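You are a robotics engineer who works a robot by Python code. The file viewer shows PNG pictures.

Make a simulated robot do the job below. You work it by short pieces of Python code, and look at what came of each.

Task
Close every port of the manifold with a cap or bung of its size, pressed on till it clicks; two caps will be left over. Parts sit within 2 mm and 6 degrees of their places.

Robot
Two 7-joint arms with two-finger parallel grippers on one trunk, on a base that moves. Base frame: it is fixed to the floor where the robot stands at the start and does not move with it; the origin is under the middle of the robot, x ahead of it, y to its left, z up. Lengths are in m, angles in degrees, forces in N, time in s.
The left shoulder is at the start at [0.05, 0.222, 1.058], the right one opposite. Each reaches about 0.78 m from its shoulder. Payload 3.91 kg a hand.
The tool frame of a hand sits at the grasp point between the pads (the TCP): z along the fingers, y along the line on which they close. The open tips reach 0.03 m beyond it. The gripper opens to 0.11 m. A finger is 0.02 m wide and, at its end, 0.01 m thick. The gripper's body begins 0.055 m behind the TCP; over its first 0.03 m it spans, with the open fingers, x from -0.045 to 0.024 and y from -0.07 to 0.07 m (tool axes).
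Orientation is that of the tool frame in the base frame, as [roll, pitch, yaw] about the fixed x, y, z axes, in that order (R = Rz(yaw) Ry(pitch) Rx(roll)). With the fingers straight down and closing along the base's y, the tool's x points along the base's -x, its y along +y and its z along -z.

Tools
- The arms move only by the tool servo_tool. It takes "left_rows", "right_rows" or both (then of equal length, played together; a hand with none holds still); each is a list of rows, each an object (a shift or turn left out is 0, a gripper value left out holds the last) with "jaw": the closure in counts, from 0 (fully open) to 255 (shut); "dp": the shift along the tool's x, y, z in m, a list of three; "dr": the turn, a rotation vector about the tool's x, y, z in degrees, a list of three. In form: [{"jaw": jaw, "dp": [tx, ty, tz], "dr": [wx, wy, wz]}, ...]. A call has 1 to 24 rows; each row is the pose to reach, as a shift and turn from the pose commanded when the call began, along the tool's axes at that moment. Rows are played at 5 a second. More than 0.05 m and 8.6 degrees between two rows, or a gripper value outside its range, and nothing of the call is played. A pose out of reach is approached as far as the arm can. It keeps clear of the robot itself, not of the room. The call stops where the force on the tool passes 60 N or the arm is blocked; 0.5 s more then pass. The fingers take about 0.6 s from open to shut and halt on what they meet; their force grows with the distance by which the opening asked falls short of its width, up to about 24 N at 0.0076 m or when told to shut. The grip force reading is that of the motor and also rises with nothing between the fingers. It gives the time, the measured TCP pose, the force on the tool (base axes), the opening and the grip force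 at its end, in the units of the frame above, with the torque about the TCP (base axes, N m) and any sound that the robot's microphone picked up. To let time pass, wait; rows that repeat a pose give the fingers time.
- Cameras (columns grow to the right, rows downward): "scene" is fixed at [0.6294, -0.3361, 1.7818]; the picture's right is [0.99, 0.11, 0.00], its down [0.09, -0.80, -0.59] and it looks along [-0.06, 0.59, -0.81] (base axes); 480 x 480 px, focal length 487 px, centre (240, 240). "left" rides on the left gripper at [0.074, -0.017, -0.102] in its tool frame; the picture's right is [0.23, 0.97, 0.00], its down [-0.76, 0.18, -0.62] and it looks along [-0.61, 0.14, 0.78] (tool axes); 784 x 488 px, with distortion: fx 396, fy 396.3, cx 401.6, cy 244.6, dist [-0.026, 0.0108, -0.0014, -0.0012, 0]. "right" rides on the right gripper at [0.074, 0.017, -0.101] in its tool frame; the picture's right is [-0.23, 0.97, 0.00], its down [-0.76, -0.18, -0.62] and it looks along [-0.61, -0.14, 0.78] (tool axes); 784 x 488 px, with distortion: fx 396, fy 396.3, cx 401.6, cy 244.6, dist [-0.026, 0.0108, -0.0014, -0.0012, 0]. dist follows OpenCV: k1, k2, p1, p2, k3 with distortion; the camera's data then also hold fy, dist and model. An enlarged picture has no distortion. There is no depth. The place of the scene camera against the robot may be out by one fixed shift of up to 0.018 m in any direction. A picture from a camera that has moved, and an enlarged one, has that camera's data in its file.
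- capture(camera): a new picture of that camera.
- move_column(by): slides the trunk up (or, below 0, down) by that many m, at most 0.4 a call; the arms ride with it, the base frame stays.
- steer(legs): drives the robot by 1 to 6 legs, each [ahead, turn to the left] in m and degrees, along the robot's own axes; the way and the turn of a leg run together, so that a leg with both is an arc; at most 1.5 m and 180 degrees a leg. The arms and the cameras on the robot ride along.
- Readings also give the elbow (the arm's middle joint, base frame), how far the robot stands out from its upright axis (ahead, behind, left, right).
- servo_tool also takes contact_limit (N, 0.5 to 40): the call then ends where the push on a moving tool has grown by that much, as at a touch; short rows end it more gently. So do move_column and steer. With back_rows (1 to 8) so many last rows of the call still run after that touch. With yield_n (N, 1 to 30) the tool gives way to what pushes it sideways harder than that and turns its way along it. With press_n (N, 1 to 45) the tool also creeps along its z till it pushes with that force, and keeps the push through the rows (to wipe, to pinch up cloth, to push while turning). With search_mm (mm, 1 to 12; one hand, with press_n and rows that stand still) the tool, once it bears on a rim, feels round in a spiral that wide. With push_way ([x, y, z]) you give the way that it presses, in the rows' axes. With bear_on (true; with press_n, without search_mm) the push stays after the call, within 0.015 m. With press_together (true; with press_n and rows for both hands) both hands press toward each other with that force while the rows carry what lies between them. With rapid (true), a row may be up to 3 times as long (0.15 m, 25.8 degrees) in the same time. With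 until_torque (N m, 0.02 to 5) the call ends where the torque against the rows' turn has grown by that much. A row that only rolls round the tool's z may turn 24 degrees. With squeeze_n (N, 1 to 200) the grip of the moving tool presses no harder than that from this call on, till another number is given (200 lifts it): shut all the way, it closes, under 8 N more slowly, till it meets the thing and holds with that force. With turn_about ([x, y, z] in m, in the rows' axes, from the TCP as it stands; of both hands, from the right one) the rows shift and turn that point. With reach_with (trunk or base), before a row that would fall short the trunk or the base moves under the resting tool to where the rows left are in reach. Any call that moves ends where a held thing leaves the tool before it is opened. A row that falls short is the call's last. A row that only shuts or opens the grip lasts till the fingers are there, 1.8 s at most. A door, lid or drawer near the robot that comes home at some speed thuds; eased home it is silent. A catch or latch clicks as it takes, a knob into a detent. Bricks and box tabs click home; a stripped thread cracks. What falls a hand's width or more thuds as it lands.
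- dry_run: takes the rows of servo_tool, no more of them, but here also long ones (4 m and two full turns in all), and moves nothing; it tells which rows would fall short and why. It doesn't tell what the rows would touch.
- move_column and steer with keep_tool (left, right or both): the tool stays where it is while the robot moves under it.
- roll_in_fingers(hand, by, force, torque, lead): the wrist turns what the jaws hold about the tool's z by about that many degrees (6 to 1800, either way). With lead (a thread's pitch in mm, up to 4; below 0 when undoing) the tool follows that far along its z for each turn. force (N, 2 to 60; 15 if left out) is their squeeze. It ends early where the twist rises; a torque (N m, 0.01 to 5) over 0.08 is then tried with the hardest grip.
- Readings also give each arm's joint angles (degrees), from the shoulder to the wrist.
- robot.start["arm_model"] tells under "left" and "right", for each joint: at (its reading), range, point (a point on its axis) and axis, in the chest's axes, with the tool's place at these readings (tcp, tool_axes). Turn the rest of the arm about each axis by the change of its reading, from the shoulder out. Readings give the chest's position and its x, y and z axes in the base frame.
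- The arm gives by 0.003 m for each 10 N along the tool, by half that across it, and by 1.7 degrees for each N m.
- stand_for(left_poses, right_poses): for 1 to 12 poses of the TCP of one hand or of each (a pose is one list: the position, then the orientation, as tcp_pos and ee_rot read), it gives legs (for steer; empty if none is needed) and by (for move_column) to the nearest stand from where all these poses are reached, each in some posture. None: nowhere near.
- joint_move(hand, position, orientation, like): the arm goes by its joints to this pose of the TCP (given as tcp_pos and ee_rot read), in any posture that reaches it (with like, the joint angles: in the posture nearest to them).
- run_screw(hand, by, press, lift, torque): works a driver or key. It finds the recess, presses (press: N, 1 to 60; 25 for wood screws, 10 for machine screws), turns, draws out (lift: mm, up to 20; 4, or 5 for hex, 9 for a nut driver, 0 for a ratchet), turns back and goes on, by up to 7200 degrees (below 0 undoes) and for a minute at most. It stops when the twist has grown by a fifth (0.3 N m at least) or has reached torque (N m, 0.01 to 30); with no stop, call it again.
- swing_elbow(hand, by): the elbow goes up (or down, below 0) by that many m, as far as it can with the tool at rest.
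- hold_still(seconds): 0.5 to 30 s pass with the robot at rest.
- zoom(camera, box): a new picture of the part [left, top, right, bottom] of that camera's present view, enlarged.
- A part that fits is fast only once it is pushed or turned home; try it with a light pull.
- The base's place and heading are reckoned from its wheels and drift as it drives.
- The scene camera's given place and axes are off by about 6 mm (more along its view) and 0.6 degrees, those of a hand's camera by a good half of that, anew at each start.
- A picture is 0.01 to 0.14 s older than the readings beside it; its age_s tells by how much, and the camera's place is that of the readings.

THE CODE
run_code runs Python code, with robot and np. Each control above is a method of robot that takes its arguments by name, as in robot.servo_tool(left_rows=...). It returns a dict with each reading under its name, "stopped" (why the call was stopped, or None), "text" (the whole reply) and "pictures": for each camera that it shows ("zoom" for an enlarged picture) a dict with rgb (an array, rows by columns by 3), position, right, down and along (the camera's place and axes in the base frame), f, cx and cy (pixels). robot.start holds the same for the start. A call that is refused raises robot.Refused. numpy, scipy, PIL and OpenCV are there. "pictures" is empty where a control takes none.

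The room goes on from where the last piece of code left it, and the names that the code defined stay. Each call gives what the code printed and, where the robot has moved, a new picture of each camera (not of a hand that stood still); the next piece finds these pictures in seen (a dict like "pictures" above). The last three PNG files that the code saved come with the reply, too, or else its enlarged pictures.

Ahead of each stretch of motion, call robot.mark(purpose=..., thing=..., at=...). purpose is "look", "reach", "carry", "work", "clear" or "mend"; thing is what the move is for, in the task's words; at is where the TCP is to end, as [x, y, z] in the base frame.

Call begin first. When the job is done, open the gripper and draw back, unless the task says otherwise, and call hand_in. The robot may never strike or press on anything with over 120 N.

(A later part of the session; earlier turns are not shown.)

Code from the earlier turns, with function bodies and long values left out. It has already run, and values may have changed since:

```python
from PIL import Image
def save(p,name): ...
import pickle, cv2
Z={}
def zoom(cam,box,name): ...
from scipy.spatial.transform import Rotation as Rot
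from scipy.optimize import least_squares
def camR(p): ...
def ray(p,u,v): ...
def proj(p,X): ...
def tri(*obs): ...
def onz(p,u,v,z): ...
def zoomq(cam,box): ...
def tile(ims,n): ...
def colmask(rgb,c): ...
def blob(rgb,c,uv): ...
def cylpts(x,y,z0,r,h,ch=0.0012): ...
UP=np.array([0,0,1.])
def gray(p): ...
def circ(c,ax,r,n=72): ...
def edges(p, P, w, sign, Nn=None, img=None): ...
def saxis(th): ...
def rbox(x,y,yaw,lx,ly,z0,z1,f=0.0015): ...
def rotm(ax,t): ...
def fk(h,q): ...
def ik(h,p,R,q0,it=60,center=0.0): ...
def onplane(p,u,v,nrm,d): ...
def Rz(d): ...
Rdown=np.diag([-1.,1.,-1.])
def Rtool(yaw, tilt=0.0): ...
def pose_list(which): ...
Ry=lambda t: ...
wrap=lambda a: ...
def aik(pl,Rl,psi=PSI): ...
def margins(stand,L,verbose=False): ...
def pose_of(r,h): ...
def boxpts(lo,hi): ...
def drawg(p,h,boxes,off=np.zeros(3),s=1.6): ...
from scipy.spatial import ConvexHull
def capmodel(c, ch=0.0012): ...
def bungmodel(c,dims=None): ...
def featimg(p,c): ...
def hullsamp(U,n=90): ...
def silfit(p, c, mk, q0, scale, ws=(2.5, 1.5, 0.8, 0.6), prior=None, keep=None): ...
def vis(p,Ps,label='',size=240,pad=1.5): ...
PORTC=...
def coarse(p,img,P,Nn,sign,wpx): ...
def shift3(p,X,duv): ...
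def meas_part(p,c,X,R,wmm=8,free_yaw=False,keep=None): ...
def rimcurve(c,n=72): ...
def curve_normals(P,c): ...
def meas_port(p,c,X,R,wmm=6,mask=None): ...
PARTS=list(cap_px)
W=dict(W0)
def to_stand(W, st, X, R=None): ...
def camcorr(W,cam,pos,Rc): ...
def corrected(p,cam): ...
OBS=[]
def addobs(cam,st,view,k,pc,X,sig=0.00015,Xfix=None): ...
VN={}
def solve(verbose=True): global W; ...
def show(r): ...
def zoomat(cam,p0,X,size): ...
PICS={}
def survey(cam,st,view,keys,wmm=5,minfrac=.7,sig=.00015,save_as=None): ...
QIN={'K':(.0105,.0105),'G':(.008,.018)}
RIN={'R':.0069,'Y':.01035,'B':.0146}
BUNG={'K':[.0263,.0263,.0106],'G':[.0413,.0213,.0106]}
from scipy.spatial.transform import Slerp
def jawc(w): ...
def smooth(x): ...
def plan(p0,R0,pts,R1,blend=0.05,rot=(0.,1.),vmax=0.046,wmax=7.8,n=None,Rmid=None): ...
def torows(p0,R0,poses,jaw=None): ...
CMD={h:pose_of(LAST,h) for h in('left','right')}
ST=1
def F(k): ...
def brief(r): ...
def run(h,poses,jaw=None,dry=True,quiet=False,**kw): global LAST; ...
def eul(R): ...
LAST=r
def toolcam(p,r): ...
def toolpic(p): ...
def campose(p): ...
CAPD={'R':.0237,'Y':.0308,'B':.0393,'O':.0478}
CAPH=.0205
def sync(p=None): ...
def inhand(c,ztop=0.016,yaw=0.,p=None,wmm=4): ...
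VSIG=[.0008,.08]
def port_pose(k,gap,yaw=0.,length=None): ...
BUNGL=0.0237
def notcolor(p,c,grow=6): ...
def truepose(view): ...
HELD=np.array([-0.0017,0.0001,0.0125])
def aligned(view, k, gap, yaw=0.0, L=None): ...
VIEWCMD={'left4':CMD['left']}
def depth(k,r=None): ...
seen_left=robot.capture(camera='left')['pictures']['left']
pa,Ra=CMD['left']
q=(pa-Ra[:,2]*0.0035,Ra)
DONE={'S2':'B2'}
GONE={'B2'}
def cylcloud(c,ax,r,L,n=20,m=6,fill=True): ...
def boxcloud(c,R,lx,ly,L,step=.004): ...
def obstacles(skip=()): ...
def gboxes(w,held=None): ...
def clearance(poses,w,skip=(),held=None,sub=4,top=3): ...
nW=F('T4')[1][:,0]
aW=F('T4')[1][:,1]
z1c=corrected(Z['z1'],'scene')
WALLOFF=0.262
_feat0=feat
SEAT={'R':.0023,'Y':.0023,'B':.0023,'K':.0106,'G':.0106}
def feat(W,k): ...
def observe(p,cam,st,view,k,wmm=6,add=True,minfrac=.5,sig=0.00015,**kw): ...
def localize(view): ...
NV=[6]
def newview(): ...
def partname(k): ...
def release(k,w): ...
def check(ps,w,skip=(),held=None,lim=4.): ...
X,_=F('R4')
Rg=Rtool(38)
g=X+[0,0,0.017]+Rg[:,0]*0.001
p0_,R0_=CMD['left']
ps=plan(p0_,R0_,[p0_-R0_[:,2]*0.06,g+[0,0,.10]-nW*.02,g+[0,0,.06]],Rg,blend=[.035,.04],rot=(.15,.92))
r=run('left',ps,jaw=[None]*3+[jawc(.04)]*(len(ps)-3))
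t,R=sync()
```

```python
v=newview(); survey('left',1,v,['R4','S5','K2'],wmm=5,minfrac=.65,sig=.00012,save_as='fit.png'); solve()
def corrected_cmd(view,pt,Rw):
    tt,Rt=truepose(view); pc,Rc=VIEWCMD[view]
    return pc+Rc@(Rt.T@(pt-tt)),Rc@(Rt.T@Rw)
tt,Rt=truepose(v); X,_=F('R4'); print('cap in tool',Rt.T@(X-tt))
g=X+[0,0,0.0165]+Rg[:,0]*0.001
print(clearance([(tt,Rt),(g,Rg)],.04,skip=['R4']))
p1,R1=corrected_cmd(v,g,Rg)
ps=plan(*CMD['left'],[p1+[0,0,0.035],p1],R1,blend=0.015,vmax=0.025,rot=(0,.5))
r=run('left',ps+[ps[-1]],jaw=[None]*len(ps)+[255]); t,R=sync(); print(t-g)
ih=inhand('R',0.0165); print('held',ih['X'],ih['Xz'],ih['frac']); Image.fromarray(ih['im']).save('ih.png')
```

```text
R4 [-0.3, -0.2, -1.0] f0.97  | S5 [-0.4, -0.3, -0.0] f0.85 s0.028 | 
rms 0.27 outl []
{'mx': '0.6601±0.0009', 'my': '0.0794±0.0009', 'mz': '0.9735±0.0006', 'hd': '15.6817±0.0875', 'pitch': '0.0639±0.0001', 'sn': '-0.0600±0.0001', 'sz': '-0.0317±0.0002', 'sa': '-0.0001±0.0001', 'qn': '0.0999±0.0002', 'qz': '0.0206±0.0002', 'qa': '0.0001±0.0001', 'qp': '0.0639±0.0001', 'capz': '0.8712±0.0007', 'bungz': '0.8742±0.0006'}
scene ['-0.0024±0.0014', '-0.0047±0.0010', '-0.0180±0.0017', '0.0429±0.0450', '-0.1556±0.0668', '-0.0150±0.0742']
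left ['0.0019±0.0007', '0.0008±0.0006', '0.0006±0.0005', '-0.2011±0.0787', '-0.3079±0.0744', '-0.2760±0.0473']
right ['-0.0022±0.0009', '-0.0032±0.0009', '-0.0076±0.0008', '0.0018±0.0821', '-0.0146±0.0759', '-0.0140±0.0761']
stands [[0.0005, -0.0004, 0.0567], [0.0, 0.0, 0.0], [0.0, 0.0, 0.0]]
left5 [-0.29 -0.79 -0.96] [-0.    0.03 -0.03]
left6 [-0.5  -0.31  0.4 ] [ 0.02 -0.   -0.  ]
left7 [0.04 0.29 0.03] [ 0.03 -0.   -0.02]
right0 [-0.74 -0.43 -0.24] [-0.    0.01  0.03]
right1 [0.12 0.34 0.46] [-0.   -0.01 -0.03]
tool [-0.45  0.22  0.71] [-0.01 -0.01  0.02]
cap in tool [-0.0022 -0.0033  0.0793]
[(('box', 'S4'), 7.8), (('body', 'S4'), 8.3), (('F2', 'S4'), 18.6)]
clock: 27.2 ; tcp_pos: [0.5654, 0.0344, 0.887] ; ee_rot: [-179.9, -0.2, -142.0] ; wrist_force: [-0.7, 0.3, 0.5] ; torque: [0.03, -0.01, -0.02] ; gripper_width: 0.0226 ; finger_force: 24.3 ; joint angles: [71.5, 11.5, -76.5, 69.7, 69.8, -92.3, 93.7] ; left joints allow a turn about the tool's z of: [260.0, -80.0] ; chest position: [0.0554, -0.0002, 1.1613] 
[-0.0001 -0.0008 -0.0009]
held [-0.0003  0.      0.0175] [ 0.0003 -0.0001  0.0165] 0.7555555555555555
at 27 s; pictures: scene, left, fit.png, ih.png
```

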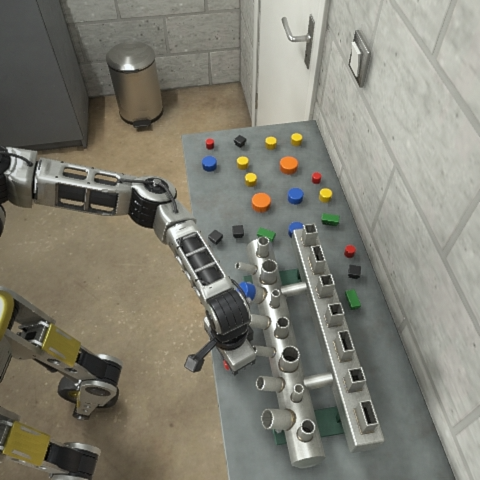

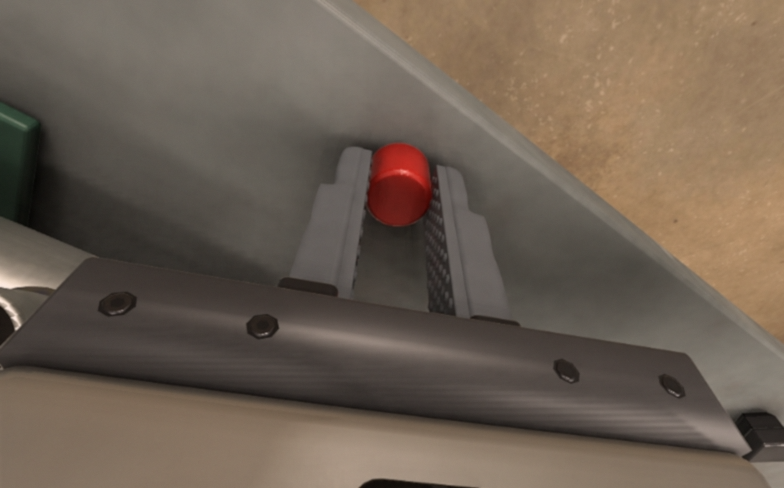

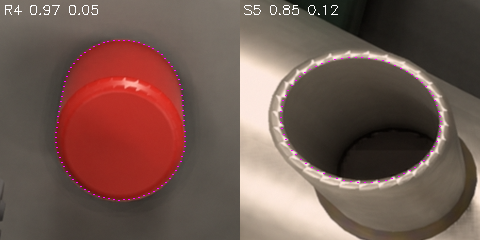

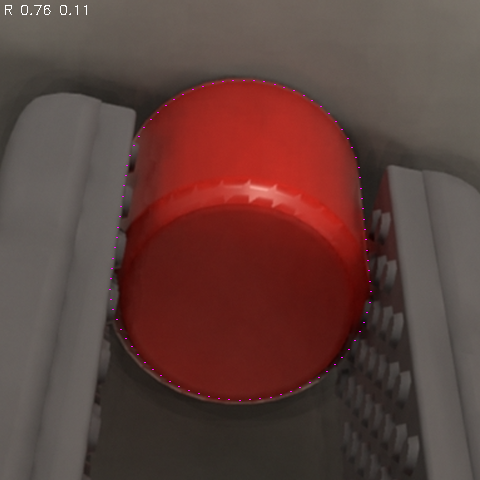

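```python
HELD=np.array([0.0002,0.,0.0167]); GONE.add('R4')
def neighbours(k):
    i=int(k[1]); out=[]
    for row in ({'S':'S','T':'TS','Q':'QT'}[k[0]]):
        for j in range(i-2,i+3):
            kk=row+str(j)
            if kk in PORTC and kk!=k: out.append('c'+kk if kk in DONE else kk)
    return out
def measure_port(k,full=False,extra=()):
    global seen_left
    v=newview(); c=PORTC[k]
    ims=survey('left',ST,v,neighbours(k)+list(extra),wmm=5,minfrac=.7,sig=.00012)
    seen_left=robot.capture(camera='left')['pictures']['left']
    p=zoomat('left',seen_left,F(k)[0],0.07); PICS[(v,k)]=p
    ih=inhand(c,HELD[2],HYAW); print('held',ih['X'],ih['Xz'],'f%.2f'%ih['frac'],'yaw %.2f'%ih['yaw'])
    # mask: outline of the held part and the fingers
    pt=toolpic(p); M=(bungmodel(c) if c in 'KG' else capmodel(c))@(Rdown@Rz(HYAW)).T+ih['Xz']
    m=np.zeros(p['rgb'].shape[:2],np.uint8); w=LAST['left_gripper_width']/2
    bodies=[M,boxpts((-.011,w,-.03),(.011,w+.012,.031)),boxpts((-.011,-w-.012,-.03),(.011,-w,.031))]
    if c in 'KG': bodies.append(boxpts((-QIN[c][1],-QIN[c][0],-.0237),(QIN[c][1],QIN[c][0],0))@(Rdown@Rz(HYAW)).T+ih['Xz'])
    for B in bodies:
        U=proj(pt,B); cv2.fillConvexPoly(m,U[ConvexHull(U).vertices].round().astype(np.int32),1)
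    m=cv2.dilate(m,np.ones((17,17),np.uint8))
    mask=lambda P:m[np.clip(P[:,1].astype(int),0,m.shape[0]-1),np.clip(P[:,0].astype(int),0,m.shape[1]-1)]==0
    inf=observe(p,'left',ST,v,k,wmm=4,minfrac=.25,sig=.00015,mask=mask); print(k,'direct',inf['d'].round(1),'f%.2f'%inf['frac'])
    if full: solve(False)
    localize(v); tt,Rt=truepose(v); Xp,Rp=F(k); print('port in tool',Rt.T@(Xp-tt),Rt.T@Rp[:,2])
    Image.fromarray(tile([cv2.resize(ih['im'],(240,240),interpolation=cv2.INTER_AREA),inf['im']]+ims,4)).save('fit.png')
    return v,ih
HYAW=0.
ph,Ri=port_pose('S4',0.03); p0_,R0_=CMD['left']
ps=plan(p0_,R0_,[p0_+[0,0,.085]-nW*.022,ph],Ri,blend=.04,rot=(.25,1.))
check(ps,.023,held=(.012,.012))
robot.mark(purpose='carry',thing='red cap',at=port_pose('S4',-0.018)[0].round(4).tolist())
r=run('left',ps); v,ih=measure_port('S4',full=True)
```

```text
10 rows; clear [(('box', 'S4'), 4.6), (('body', 'S4'), 6.8), (('F2', 'S4'), 18.2)]
clock: 29.6 ; tcp_pos: [0.5569, 0.0157, 0.9823] ; ee_rot: [179.9, 55.9, -163.9] ; wrist_force: [0.0, 0.5, -0.1] ; torque: [0.02, -0.06, -0.01] ; gripper_width: 0.0226 ; finger_force: 24.4 ; joint angles: [84.5, 10.5, -98.8, 102.2, 29.7, -100.6, 107.8] ; left joints allow a turn about the tool's z of: [300.0, -130.0] ; chest position: [0.0546, -0.0003, 1.1648] 
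cS2 [-1.7, 0.4, -0.6] f0.96  | S3 [-1.6, 0.4, 0.0] f0.93 s0.023 | S5 [-1.7, 0.7, -0.0] f0.89 s0.024 | S6 [-1.7, 0.7, 0.1] f0.81 s0.024 | 
held [-0.0006 -0.0001  0.0177] [-0.     -0.0002  0.0167] f0.81 yaw 0.00
S4 direct [-1.6  0.5  0. ] f0.64
left8 shift [-0.4  1.  -0.7] [0.06 0.04 0.01] res {'cS2': [-0.2, 0.08], 'S3': [0.04, 0.02], 'S5': [0.03, -0.05], 'S6': [-0.0, -0.01], 'S4': [-0.01, 0.03]}
port in tool [ 0.0005 -0.      0.0705] [-0.0008  0.0084 -1.    ]
at 30 s; pictures: scene, left, fit.png
```

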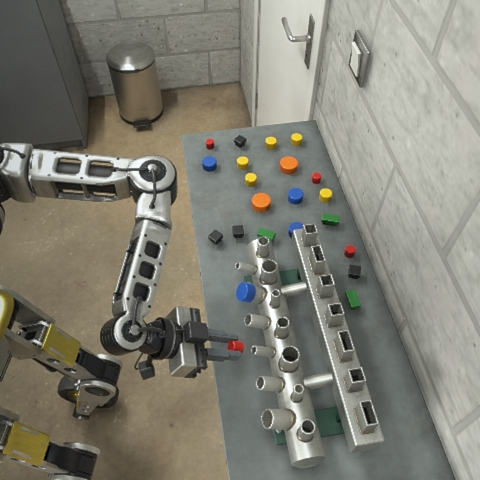

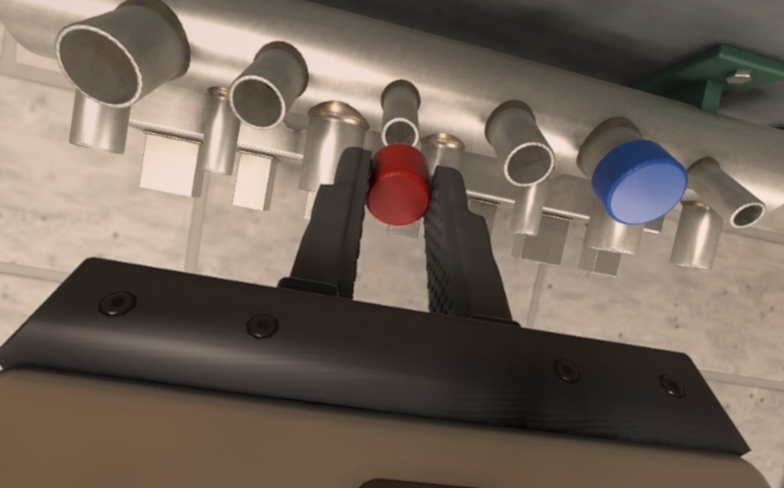

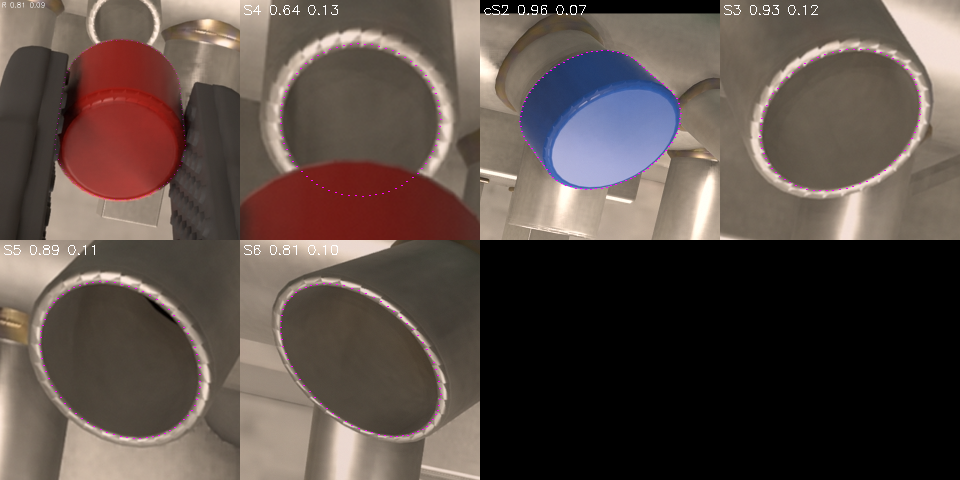

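```python
HELD=np.array([-0.0002,-0.0001,0.017])
def plen(k): return CAPH if PORTC[k] in 'RYB' else BUNGL
def insert(k,v,yaw=0.,deep=None):
    deep=deep or (0.019 if PORTC[k] in 'RYB' else 0.0135)
    robot.mark(purpose='work',thing=partname(PORTC[k]),at=port_pose(k,-deep,yaw)[0].round(4).tolist())
    pa,Ra=aligned(v,k,0.012,yaw); pb,Rb=aligned(v,k,-deep,yaw); p0_,R0_=CMD['left']
    S=Slerp([0,1],Rot.from_matrix([R0_,Ra]))
    ps=[(p0_+(pa-p0_)*f,S(f).as_matrix()) for f in (1/3,2/3,1)]+[(pa+(pb-pa)*f,Rb) for f in np.linspace(0,1,7)[1:]]
    r=run('left',ps,contact_limit=8,quiet=True); d=depth(k); f=np.array(r['left_wrist_force'])@Rb
    print('slid on: depth',d,'force',f.round(1),'stop',r['stopped'],'heard',r.get('heard'))
    return d,f,r
def press(k,n=20,rows=5):
    Ra=CMD['left'][1]; r=run('left',[CMD['left']]*rows,press_n=n,dry=False,quiet=True); d=depth(k); f=np.array(r['left_wrist_force'])@Ra
    print('pressed: depth',d,'force',f.round(1),'stop',r['stopped'],'heard',r.get('heard')); return d,f,r
def pull(k,back=0.0115):
    pa,Ra=CMD['left']; q=(pa-Ra[:,2]*back,Ra); r=run('left',[(pa-Ra[:,2]*back*.6,Ra),q,q,q],dry=False,quiet=True); d=depth(k); f=np.array(r['left_wrist_force'])@Ra
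    print('pulled: depth',d,'force',f.round(1),'stop',r['stopped'],'heard',r.get('heard')); return d,f,r
def seat(k,v,yaw=0.):
    d,f,r=insert(k,v,yaw); need=13 if PORTC[k] in 'RYB' else 8
    if d[2]<need: raise RuntimeError('not on')
    h=r.get('heard'); d,f,r=press(k)
    if 'snap' not in str(r.get('heard'))+str(h): raise RuntimeError('no snap')
    d2,f,r=pull(k)
    return f[2]>2 and d2[2]>d[2]-2.0
print(seat('S4',v))
```

```text
slid on: depth [-1.6 -0.1 17.9] force [ 2.   1.2 -4.9] stop None heard None
pressed: depth [ 0.   0.9 18.1] force [  3.6   3.7 -20.5] stop None heard snap
pulled: depth [-0.5  1.1 18. ] force [ 4.7 -1.1  3.2] stop None heard None
True
at 34 s; pictures: scene, left
```

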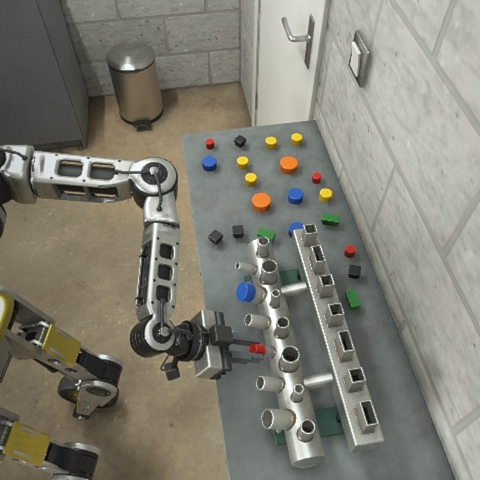

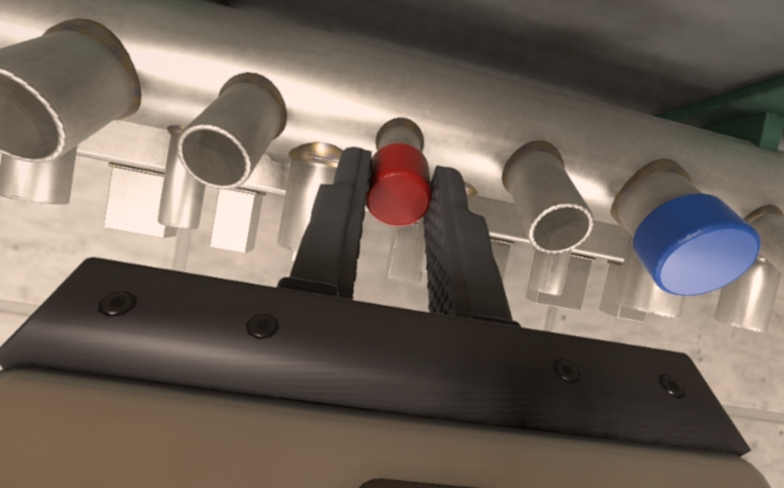

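```python
DONE['S4']='R4'
def gwidth(k,across=None):
    return CAPD[k[0]] if k[0] in CAPD else (across or BUNG[k[0]][1])
def reach(k,Rg,via,blend,rot=(.1,.8),w0=.05,hover=0.05,wopen=None,gz=0.015,lim=4.):
    X,_=F(k); g=X-Rg[:,2]*gz; wo=wopen or gwidth(k)+0.018
    ps=plan(*CMD['left'],list(via)+[g+[0,0,hover]],Rg,blend=blend,rot=rot)
    check(ps,[w0]*4+[wo]*(len(ps)-3),lim=lim)
    robot.mark(purpose='reach',thing=partname(k),at=g.round(4).tolist())
    r=run('left',ps,jaw=[None]*3+[jawc(wo)]*(len(ps)-3),quiet=True); t,R=sync()
    print('hover off',((t-ps[-1][0])*1000).round(1),'q',r['left_joint angles'],r['stopped'],r.get('heard'))
def look_part(k,full=False):
    v=newview(); X=F(k)[0]
    near=[kk for kk in PARTS if kk not in GONE and np.linalg.norm(F(kk)[0]-X)<.16]
    survey('left',ST,v,near,wmm=5,minfrac=.72,sig=.00012,save_as='fit0.png')
    if not any(o['view']==v and o['k']==k for o in OBS): raise RuntimeError('part not measured')
    if full: solve(False)
    localize(v); tt,Rt=truepose(v); print('part in tool',Rt.T@(F(k)[0]-tt)); return v
def grasp(k,v,Rg,gz=0.015,yaw=0.,wopen=None,lim=3.):
    global HELD,HYAW
    X,_=F(k); g=X-Rg[:,2]*gz; tt,Rt=truepose(v); wo=wopen or gwidth(k)+0.018
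    c=clearance([(tt,Rt),(g+[0,0,.025],Rg),(g,Rg)],wo,skip=[k]); print('descent',c)
    if c[0][1]<lim: raise RuntimeError('too close')
    p1,R1=corrected_cmd(v,g,Rg)
    ps=plan(*CMD['left'],[p1+[0,0,0.028],p1],R1,blend=0.012,vmax=0.025,rot=(0,.5))
    r=run('left',ps+[ps[-1]],jaw=[None]*len(ps)+[255],quiet=True); t,R=sync()
    print('grip: off',((t-g)*1000).round(1),'width',r['left_gripper_width'],'grip',r['left_finger_force'],'force',r['left_wrist_force'],r['stopped'],r.get('heard'))
    HYAW=yaw; ih=inhand(k[0],gz,yaw); print('held',ih['X'],ih['Xz'],'f%.2f'%ih['frac'],'yaw %.2f'%ih['yaw'])
    HELD=0.5*(ih['X']+ih['Xz']); GONE.add(k)
    if ih['frac']<.55 or np.abs(HELD-[0,0,gz]).max()>.004: raise RuntimeError('bad grip')
    return ih
def carry(k,via,blend,rot,yaw=0.,gap=0.03,lim=4.,**kw):
    ph,Ri=port_pose(k,gap,yaw); c=PORTC[k]; w=LAST['left_gripper_width']
    ps=plan(*CMD['left'],list(via)+[ph],Ri,blend=blend,rot=rot,**kw)
    check(ps,w,held=(CAPD[c]/2 if c in CAPD else (.021 if c=='G' and w<.03 else .0132),w/2),lim=lim)
    robot.mark(purpose='carry',thing=partname(c),at=port_pose(k,-0.018 if c in CAPD else -0.013,yaw)[0].round(4).tolist())
    r=run('left',ps,quiet=True); print('carried: q',r['left_joint angles'],'width',r['left_gripper_width'],r['stopped'],r.get('heard'))
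def MF(n,a,z):   # manifold frame (from the middle top port) -> base
    X,R=F('T4'); return X+R[:,0]*n+R[:,1]*a+UP*z
release('S4',CAPD['R']+0.014)
p0_,R0_=CMD['left']; Rg=Rtool(25)
reach('R1',Rg,[p0_-R0_[:,2]*0.07,MF(-.12,.30,.03),F('R1')[0]+[0,0,.10]-aW*.03],[.04,.1,.05],rot=(.06,.6),w0=.038)
v=look_part('R1',full=True)
```

```text
released, width 0.0377 force [0.9, 0.2, -0.3]
18 rows; clear [(('f1', 'S4'), 6.2), (('F1', 'S4'), 8.0), (('f2', 'S4'), 8.1)]
hover off [-0.6  1.1  3.6] q [79.2, 77.4, -82.2, 48.1, 90.0, -86.0, -4.7] None None
R1 [-0.7, 0.3, -0.0] f0.97  | Y3 [-0.1, -0.2, 0.1] f0.91  | B1 [-0.5, 0.2, 0.5] f0.70  | K1 [-0.2, -0.2, -1.6] f0.60 y0.2 | 
left9 shift [-0.5  0.1  0.7] [-0.01 -0.02  0.02] res {'R1': [0.03, -0.04], 'Y3': [-0.02, 0.04]}
part in tool [-0.0004 -0.0019  0.0694]
at 40 s; pictures: scene, left, fit0.png
```

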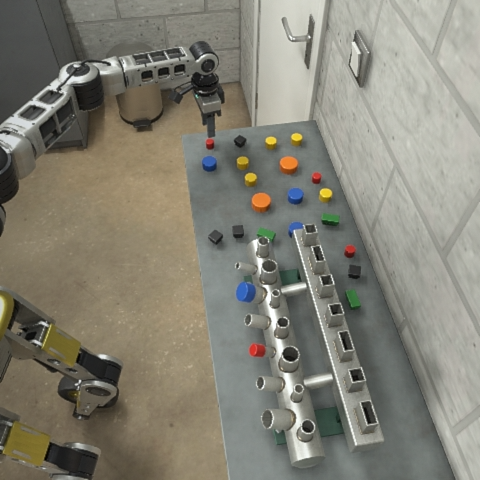

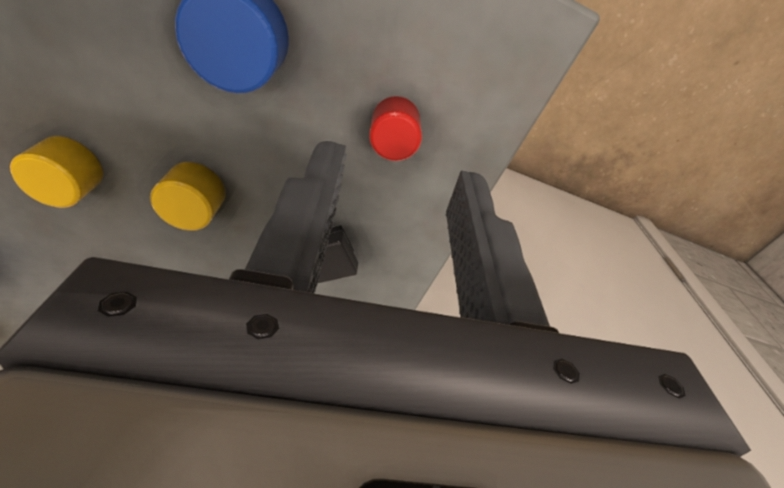

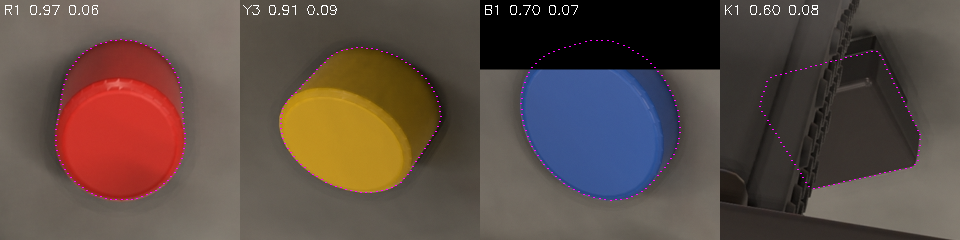

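```python
ih=grasp('R1',v,Rg)
p0_,R0_=CMD['left']
carry('S1',[p0_+[0,0,.105],port_pose('S1',0.055)[0]],[.08,.025],(.15,.92))
v,ih=measure_port('S1')
```

```text
descent [(('F2', 'B1'), 20.3), (('F1', 'bench'), 23.5), (('F2', 'bench'), 23.5)]
grip: off [ 0.4 -1.  -1.2] width 0.0229 grip 23.3 force [0.2, 0.1, -0.9] None None
held [-0.0006  0.0002  0.0151] [-0.0005  0.0001  0.015 ] f0.71 yaw 0.00
14 rows; clear [(('f1', 'bench'), 1.1), (('f2', 'bench'), 1.2), (('F1', 'bench'), 19.0)]
Traceback (most recent call last):
  File "code44", line 3, in <module>
    carry('S1',[p0_+[0,0,.105],port_pose('S1',0.055)[0]],[.08,.025],(.15,.92))
    ~~~~~^^^^^^^^^^^^^^^^^^^^^^^^^^^^^^^^^^^^^^^^^^^^^^^^^^^^^^^^^^^^^^^^^^^^^
  File "code43", line 34, in carry
    check(ps,w,held=(CAPD[c]/2 if c in CAPD else (.021 if c=='G' and w<.03 else .0132),w/2),lim=lim)
    ~~~~~^^^^^^^^^^^^^^^^^^^^^^^^^^^^^^^^^^^^^^^^^^^^^^^^^^^^^^^^^^^^^^^^^^^^^^^^^^^^^^^^^^^^^^^^^^^
  File "code39", line 37, in check
    if c[0][1]<lim: raise RuntimeError('too close')
                    ^^^^^^^^^^^^^^^^^^^^^^^^^^^^^^^
RuntimeError: too close
at 41 s; pictures: scene, left, 261_zoom.png
```

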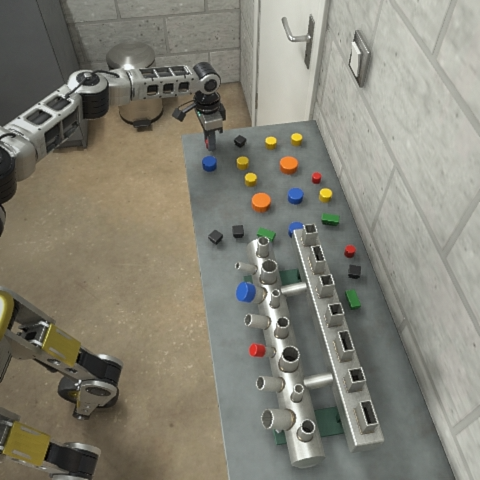

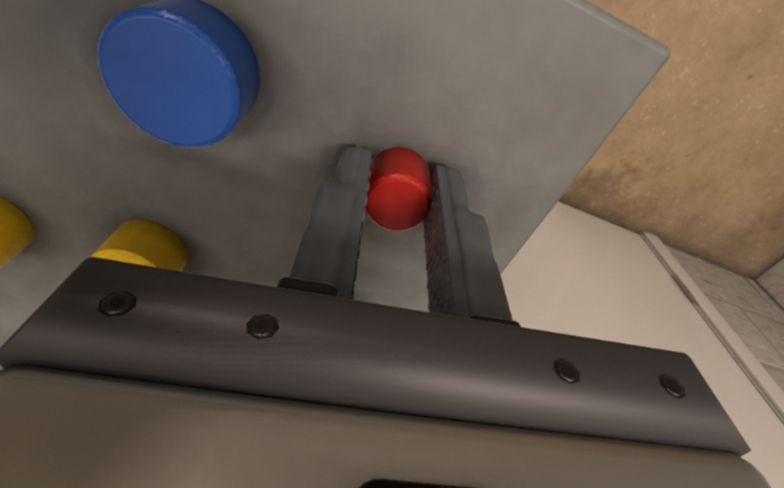

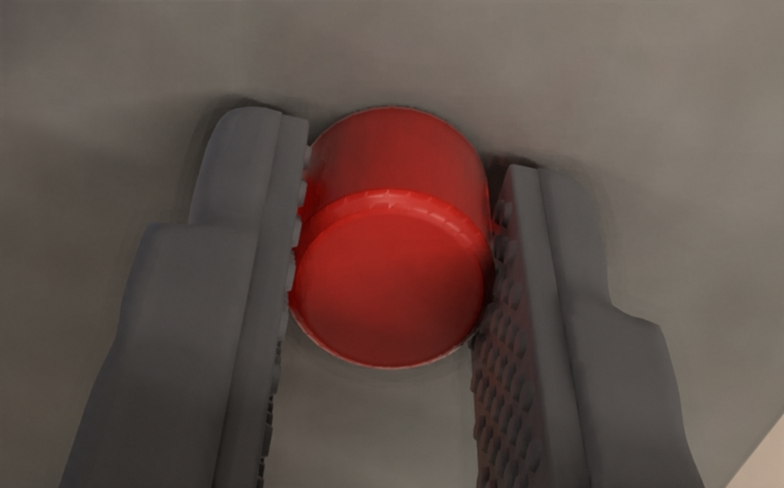

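```python
_grasp=grasp
def grasp(k,v,Rg,gz=0.015,**kw):
    ih=_grasp(k,v,Rg,gz,**kw); CMD['left']=(F(k)[0]-Rg[:,2]*gz,Rg); return ih
CMD['left']=(F('R1')[0]+[0,0,.015],Rg)
p0_,R0_=CMD['left']
carry('S1',[p0_+[0,0,.105],port_pose('S1',0.055)[0]],[.08,.025],(.15,.92))
v,ih=measure_port('S1')
```

```text
14 rows; clear [(('F1', 'bench'), 23.5), (('F2', 'bench'), 23.5), (('part', 'S1'), 26.5)]
carried: q [74.1, 50.6, -91.0, 132.3, 18.3, -95.1, 97.2] width 0.023 None None
cS2 [0.0, -0.6, 0.5] f0.93  | S3 [0.6, -0.4, 0.1] f0.83 s0.025 | 
held [-0.0005  0.0001  0.015 ] [-0.0006  0.0001  0.0151] f0.80 yaw 0.00
S1 direct [-0.2 -0.5  0. ] f0.44
left10 shift [-1.1 -0.1  0.6] [-0.01 -0.02 -0.01] res {'cS2': [0.08, 0.06], 'S3': [-0.04, 0.01], 'S1': [0.05, -0.0]}
port in tool [-0.002   0.0017  0.0625] [-0.      0.0039 -1.    ]
at 45 s; pictures: scene, left, fit.png
```

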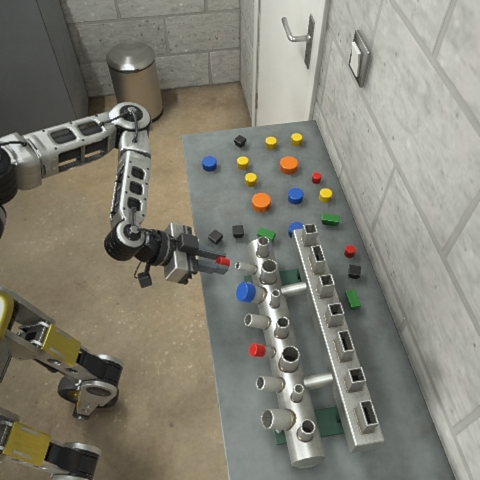

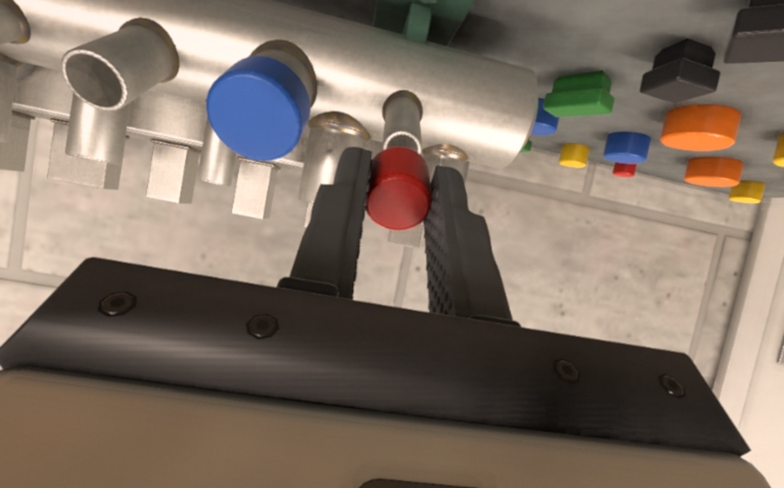

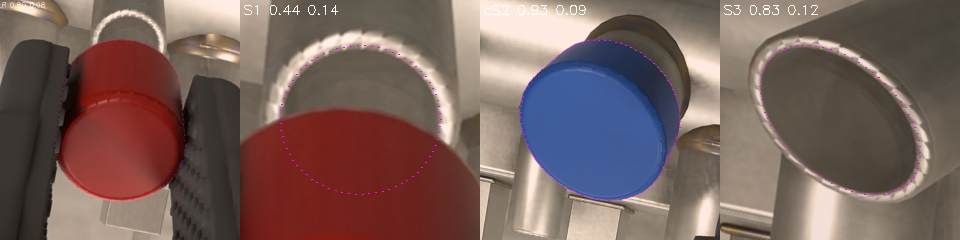

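```python
def update_held(ih):
    global HELD
    d=ih['Xz']-HELD
    if np.abs(d).max()>.0015 or ih['frac']<.55: raise RuntimeError('part moved in the fingers')
    HELD=ih['Xz'].copy()
def seat(k,v,part,yaw=0.):
    d,f,r=insert(k,v,yaw); need=13 if PORTC[k] in 'RYB' else 8
    if d[2]<need: raise RuntimeError('not on')
    h=r.get('heard'); d,f,r=press(k)
    if 'snap' not in str(r.get('heard'))+str(h): raise RuntimeError('no snap')
    d2,f,r=pull(k,0.0125 if k[0]=='S' else PULLB)
    if not(f[2]>2 and d2[2]>d[2]-2.5): raise RuntimeError('pull unclear')
    DONE[k]=part
PULLB=0.010
update_held(ih); seat('S1',v,'R1')
release('S1',CAPD['R']+0.014)
p0_,R0_=CMD['left']; Rg=Rtool(20)
reach('Y4',Rg,[p0_-R0_[:,2]*0.055,F('Y4')[0]+[0,0,.11]-aW*.03-nW*.02],[.035,.06],rot=(.1,.8),w0=.038)
v=look_part('Y4')
```

```text
slid on: depth [ 0.2 -0.2 16.6] force [-0.  -1.9 -1.4] stop None heard None
pressed: depth [ 0.1  0.5 19. ] force [  3.4  -1.3 -19.6] stop None heard snap
pulled: depth [-0.  -0.3 18.9] force [ 2.1 -4.2  4.9] stop None heard None
released, width 0.0374 force [1.0, -0.4, -0.4]
12 rows; clear [(('f2', 'S1'), 6.8), (('F2', 'S1'), 7.4), (('f1', 'S1'), 7.5)]
hover off [-3.5 -1.3 -0.1] q [80.5, 58.5, -79.9, 47.0, 85.5, -87.9, 8.3] None None
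Y1 [-2.8, -1.4, -1.8] f0.39  | Y3 [-1.9, -0.6, -0.1] f0.91  | Y4 [-1.5, -0.7, -0.2] f0.97  | B3 [-0.4, -1.1, -1.1] f0.44  | O2 [-1.3, -1.0, 0.6] f0.90  | K1 [-3.8, -0.4, -2.7] f0.97 y0.2 | 
left11 shift [-0.6  1.4  1.1] [-0.04 -0.02  0.07] res {'Y3': [0.13, 0.03], 'Y4': [0.06, 0.06], 'O2': [-0.09, 0.03], 'K1': [-0.06, -0.09]}
part in tool [-0.0038 -0.0009  0.066 ]
at 53 s; pictures: scene, left, fit0.png
```

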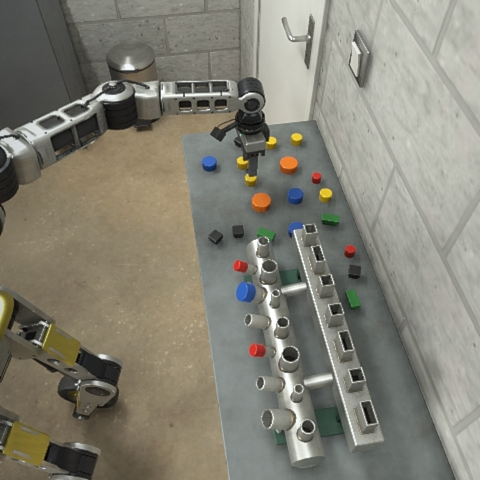

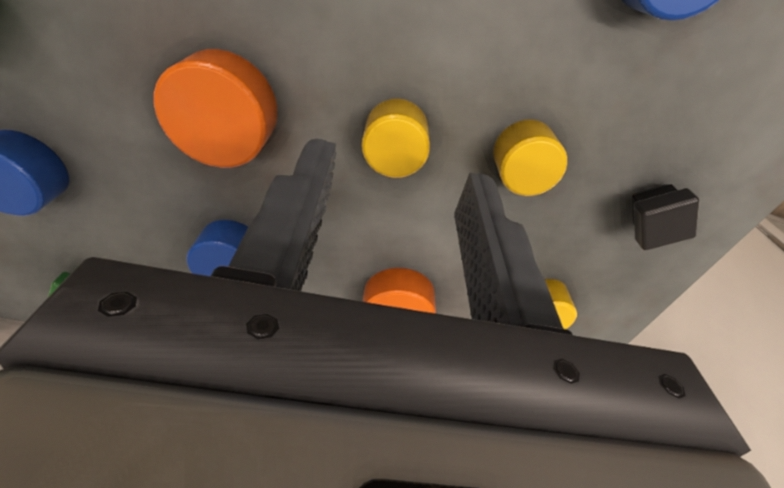

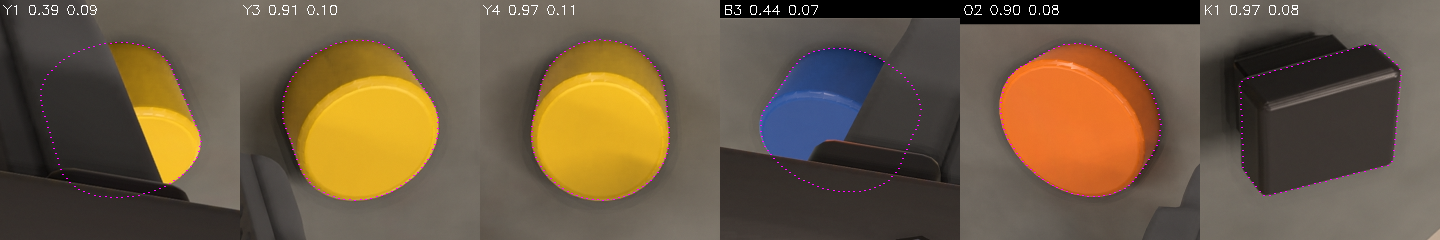

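```python
ih=grasp('Y4',v,Rg)
p0_,R0_=CMD['left']
carry('S3',[p0_+[0,0,.115],MF(-.125,.22,.03),port_pose('S3',0.055)[0]],[.07,.08,.025],(.12,.92),lim=10)
v,ih=measure_port('S3')
```

```text
descent [(('F1', 'Y3'), 10.9), (('f1', 'Y3'), 15.5), (('F2', 'O2'), 19.4)]
grip: off [ 1.6  1.3 -0.7] width 0.0294 grip 24.1 force [-0.6, -0.9, 0.2] None None
held [0.001  0.0001 0.0145] [0.0007 0.0001 0.015 ] f0.72 yaw 0.00
15 rows; clear [(('F1', 'Y3'), 20.5), (('F1', 'bench'), 23.5), (('F2', 'bench'), 23.5)]
carried: q [79.2, 23.8, -93.8, 114.2, 23.7, -101.9, 102.1] width 0.0294 None None
cS1 [-0.7, 0.5, -1.2] f0.98  | cS2 [-0.2, 0.5, -0.6] f0.98  | cS4 [0.2, 1.1, -1.5] f0.97  | S5 [-0.6, 0.7, 0.1] f0.83 s0.035 | 
held [0.0008 0.0001 0.015 ] [0.0009 0.     0.0148] f0.83 yaw 0.00
S3 direct [-0.2  1.3  0.2] f0.26
left12 shift [ 0.4  0.1 -0.8] [0.03 0.03 0.01] res {'cS1': [-0.03, 0.34], 'cS2': [-0.05, 0.29], 'cS4': [0.1, 0.14], 'S5': [0.01, 0.03], 'S3': [-0.01, -0.48]}
port in tool [-0.0016  0.0002  0.062 ] [ 0.002   0.0002 -1.    ]
at 58 s; pictures: scene, left, fit.png
```

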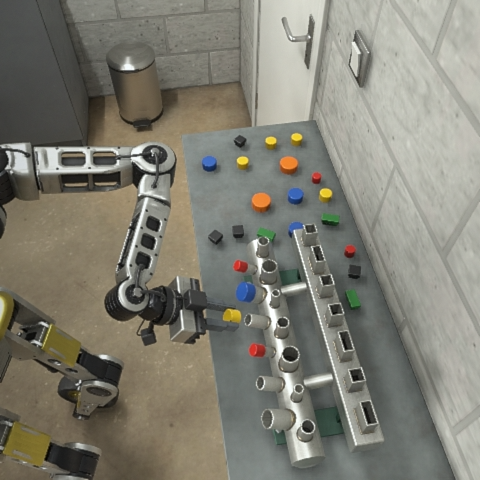

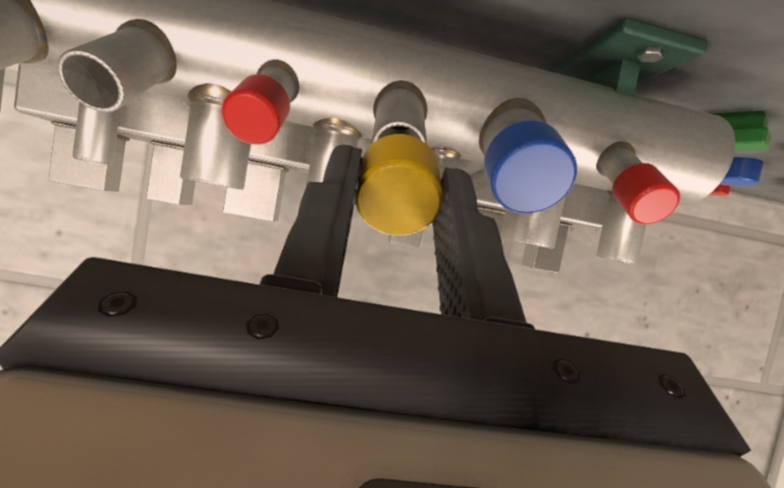

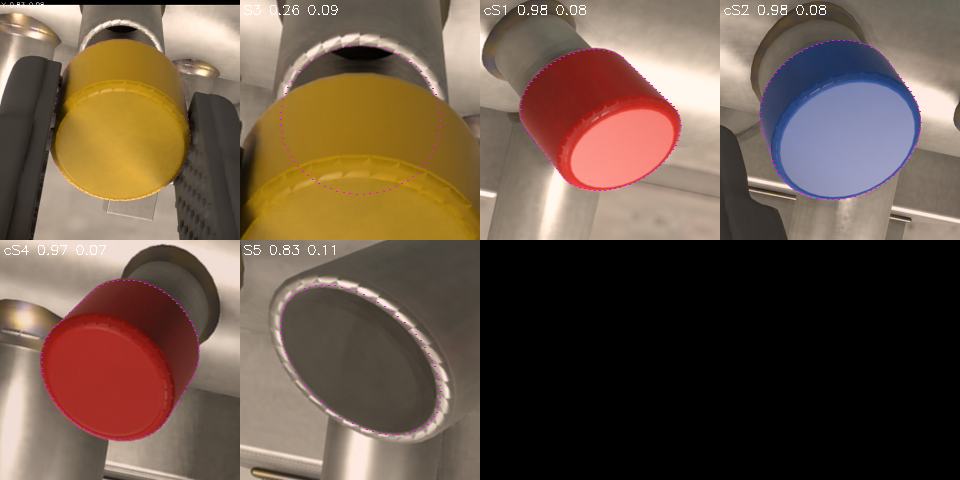

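```python
_mp=measure_port
def relax(v,k):
    for o in OBS:
        if o['view']==v and o['k']==k: o['sig']=.0005
    localize(v); tt,Rt=truepose(v); print('port in tool',Rt.T@(F(k)[0]-tt))
def measure_port(k,**kw):
    v,ih=_mp(k,**kw)
    if PORTC[k] in 'RYB' and sum(o['view']==v for o in OBS)>2: relax(v,k)
    return v,ih
relax(v,'S3')
update_held(ih); seat('S3',v,'Y4')
release('S3',CAPD['Y']+0.014)
p0_,R0_=CMD['left']; Rg=Rtool(25)
reach('Y3',Rg,[p0_-R0_[:,2]*0.07,MF(-.11,.28,.03),F('Y3')[0]+[0,0,.11]-aW*.03-nW*.015],[.04,.08,.05],rot=(.08,.7),w0=.045)
v=look_part('Y3')
```

```text
left12 shift [ 0.3  0.2 -0.7] [ 0.05  0.04 -0.01] res {'cS1': [-0.04, 0.15], 'cS2': [-0.07, 0.12], 'cS4': [0.08, 0.04], 'S5': [0.01, -0.03], 'S3': [-0.04, -0.72]}
port in tool [-0.0015  0.0001  0.0622]
slid on: depth [ 1.1 -1.  16.1] force [ 0.2 -0.8 -2.9] stop None heard None
pressed: depth [-0.4  1.1 19.4] force [  4.1   5.4 -18.6] stop None heard snap
pulled: depth [-0.3  1.  19.4] force [ 0.7 -3.5  6.9] stop None heard None
released, width 0.0446 force [-0.5, 0.1, -0.1]
16 rows; clear [(('f1', 'S3'), 5.9), (('F1', 'S3'), 6.1), (('f2', 'S3'), 8.3)]
hover off [-4.5 -1.2  1.1] q [77.7, 59.4, -72.1, 36.5, 80.8, -89.4, 1.0] None None
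Y1 [-0.7, -1.5, -1.2] f0.68  | Y3 [-0.5, -0.9, -0.4] f0.96  | O2 [0.2, -1.0, -0.2] f0.60  | K1 [-1.4, -0.8, -2.3] f0.79 y0.0 | 
left13 shift [0.3 0.8 0.5] [ 0.02 -0.02  0.03] res {'Y3': [-0.02, 0.05], 'K1': [0.03, -0.03]}
part in tool [-0.004  -0.0011  0.0666]
at 68 s; pictures: scene, left, fit0.png
```

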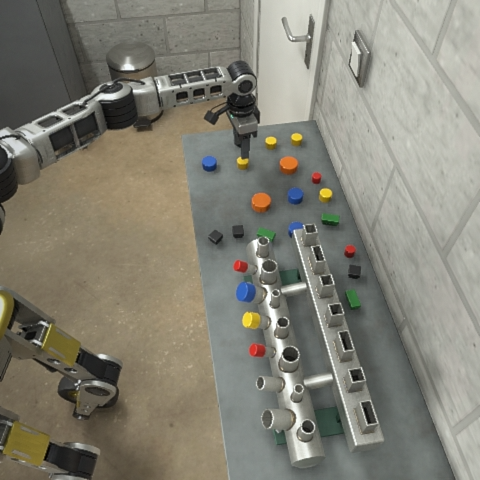

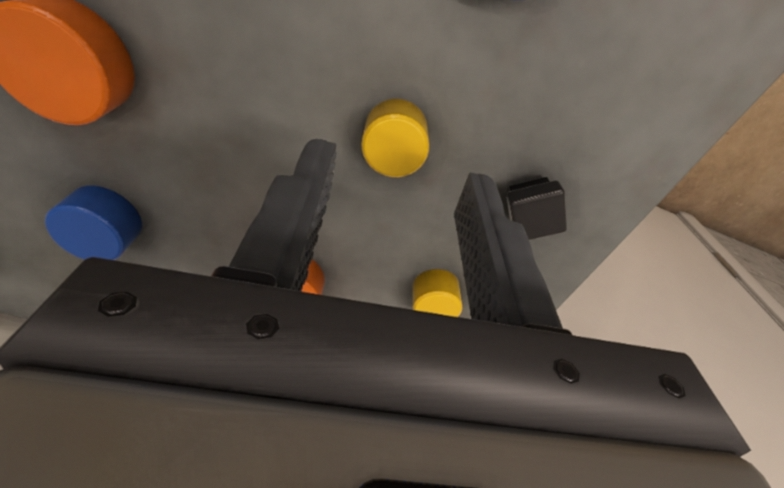

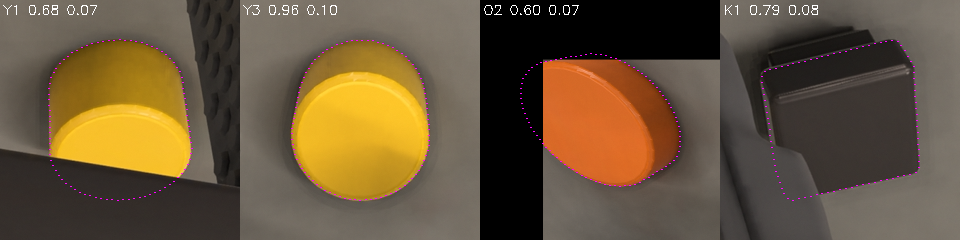

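```python
ih=grasp('Y3',v,Rg)
p0_,R0_=CMD['left']
carry('S5',[p0_+[0,0,.115],MF(-.13,.22,.03),port_pose('S5',0.055)[0]],[.07,.1,.025],(.12,.85),lim=10,gap=.033)
v,ih=measure_port('S5')
```

```text
descent [(('F1', 'K1'), 22.0), (('F1', 'bench'), 23.5), (('F2', 'bench'), 23.5)]
grip: off [ 0.3 -0.3 -0.1] width 0.0297 grip 24.1 force [0.0, -0.1, -0.3] None None
held [0.0005 0.0001 0.0158] [ 0.001 -0.     0.015] f0.79 yaw -0.00
19 rows; clear [(('F1', 'bench'), 23.5), (('F2', 'bench'), 23.5), (('part', 'S5'), 29.5)]
carried: q [78.0, -0.5, -91.3, 86.8, 23.7, -100.2, 98.9] width 0.0297 None None
cS3 [-0.9, -1.0, -0.1] f0.96  | cS4 [-0.5, -1.0, 0.2] f0.98  | S6 [-0.0, -0.8, -0.0] f0.90 s0.007 | 
held [0.0003 0.0001 0.0161] [ 0.0007 -0.      0.0154] f0.88 yaw 0.00
S5 direct [-0.3 -0.5  0.1] f0.35
left14 shift [-0.8  0.   0.7] [ 0.01 -0.02  0.03] res {'cS3': [0.11, 0.18], 'cS4': [0.03, 0.2], 'S6': [-0.02, 0.08], 'S5': [0.01, -0.2]}
port in tool [-0.0011 -0.0009  0.0646] [ 0.0042  0.0048 -1.    ]
left14 shift [-0.9  0.1  0.8] [ 0.02 -0.02  0.02] res {'cS3': [0.11, 0.07], 'cS4': [0.03, 0.11], 'S6': [-0.02, 0.01], 'S5': [0.0, -0.29]}
port in tool [-0.0011 -0.001   0.0647]
at 74 s; pictures: scene, left, fit.png
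```

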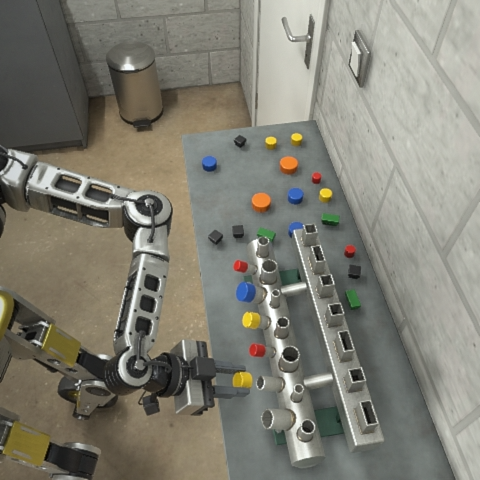

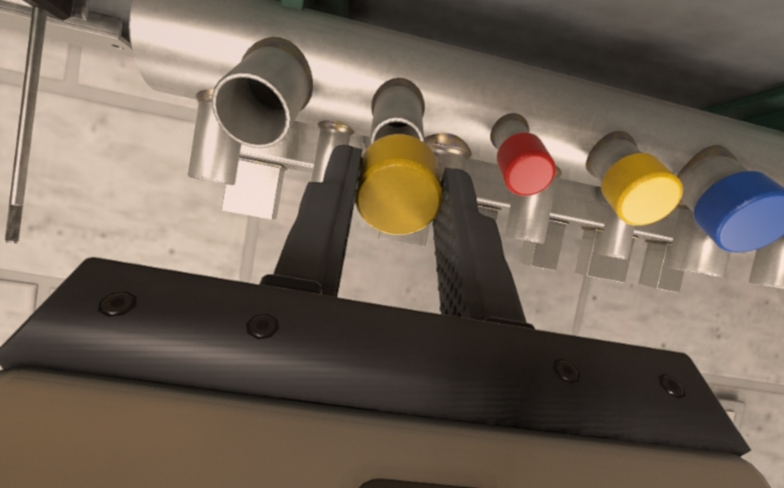

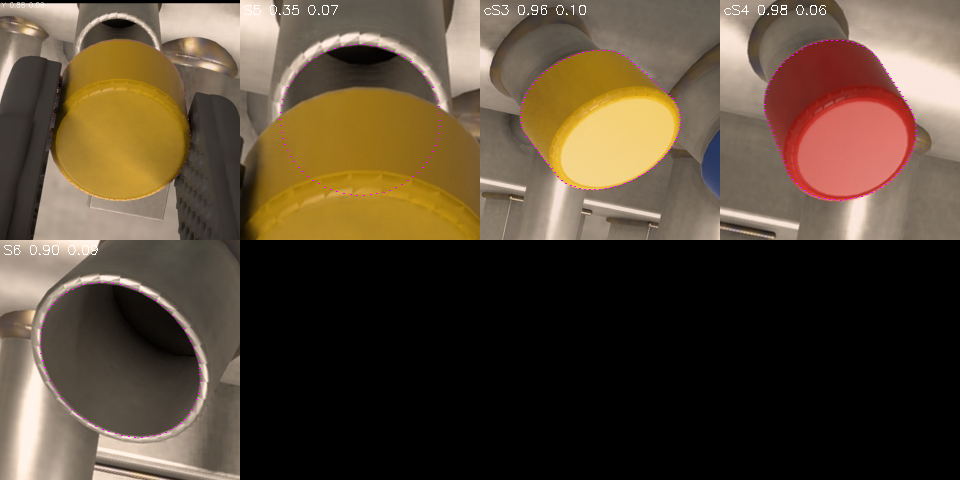

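```python
pc=corrected(seen['left'],'left'); Xt,Rm=F('T4')
for zz in (0.85,0.90,0.93): print(zz,(onz(pc,40,15,zz)-Xt)@Rm)
rod1=(pc,12,241)
update_held(ih); seat('S5',v,'Y3')
release('S5',CAPD['Y']+0.014)
p0_,R0_=CMD['left']; Rg=Rtool(20)
reach('B1',Rg,[p0_-R0_[:,2]*0.07,MF(-.12,.28,.03),F('B1')[0]+[0,0,.11]-aW*.03],[.04,.08,.05],rot=(.08,.7),w0=.045)
v=look_part('B1')
```

```text
0.85 [ 0.1807 -0.4256 -0.1234]
0.9 [ 0.0106 -0.2979 -0.0734]
0.93 [-0.0915 -0.2213 -0.0434]
slid on: depth [-0.1  0.9 15.8] force [ 2.8  0.7 -2.3] stop stopped in row 9 (left hand): the force on the tool changed by as much as was asked; the commanded pose now lies on the row's line, as far along as the tool got heard None
pressed: depth [ 0.9  0.3 18.8] force [  7.    9.2 -18.5] stop None heard snap
pulled: depth [ 1.   0.2 18.8] force [7.3 1.4 2.8] stop None heard None
released, width 0.0446 force [-0.2, -1.1, -0.5]
18 rows; clear [(('f1', 'S5'), 7.1), (('f2', 'S5'), 7.1), (('F1', 'S5'), 7.8)]
hover off [-1.2 -1.1  2. ] q [61.3, 82.3, -63.0, 72.1, 87.2, -87.2, 8.9] None None
B1 [-0.1, 0.1, 0.6] f0.99  | K1 [-0.3, -0.5, -2.1] f0.54 y0.1 | 
left15 shift [-0.2 -0.  -0.1] [-0.    0.01  0.  ] res {'B1': [0.0, -0.0]}
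part in tool [-0.0017  0.0009  0.0669]
at 84 s; pictures: scene, left, fit0.png
```

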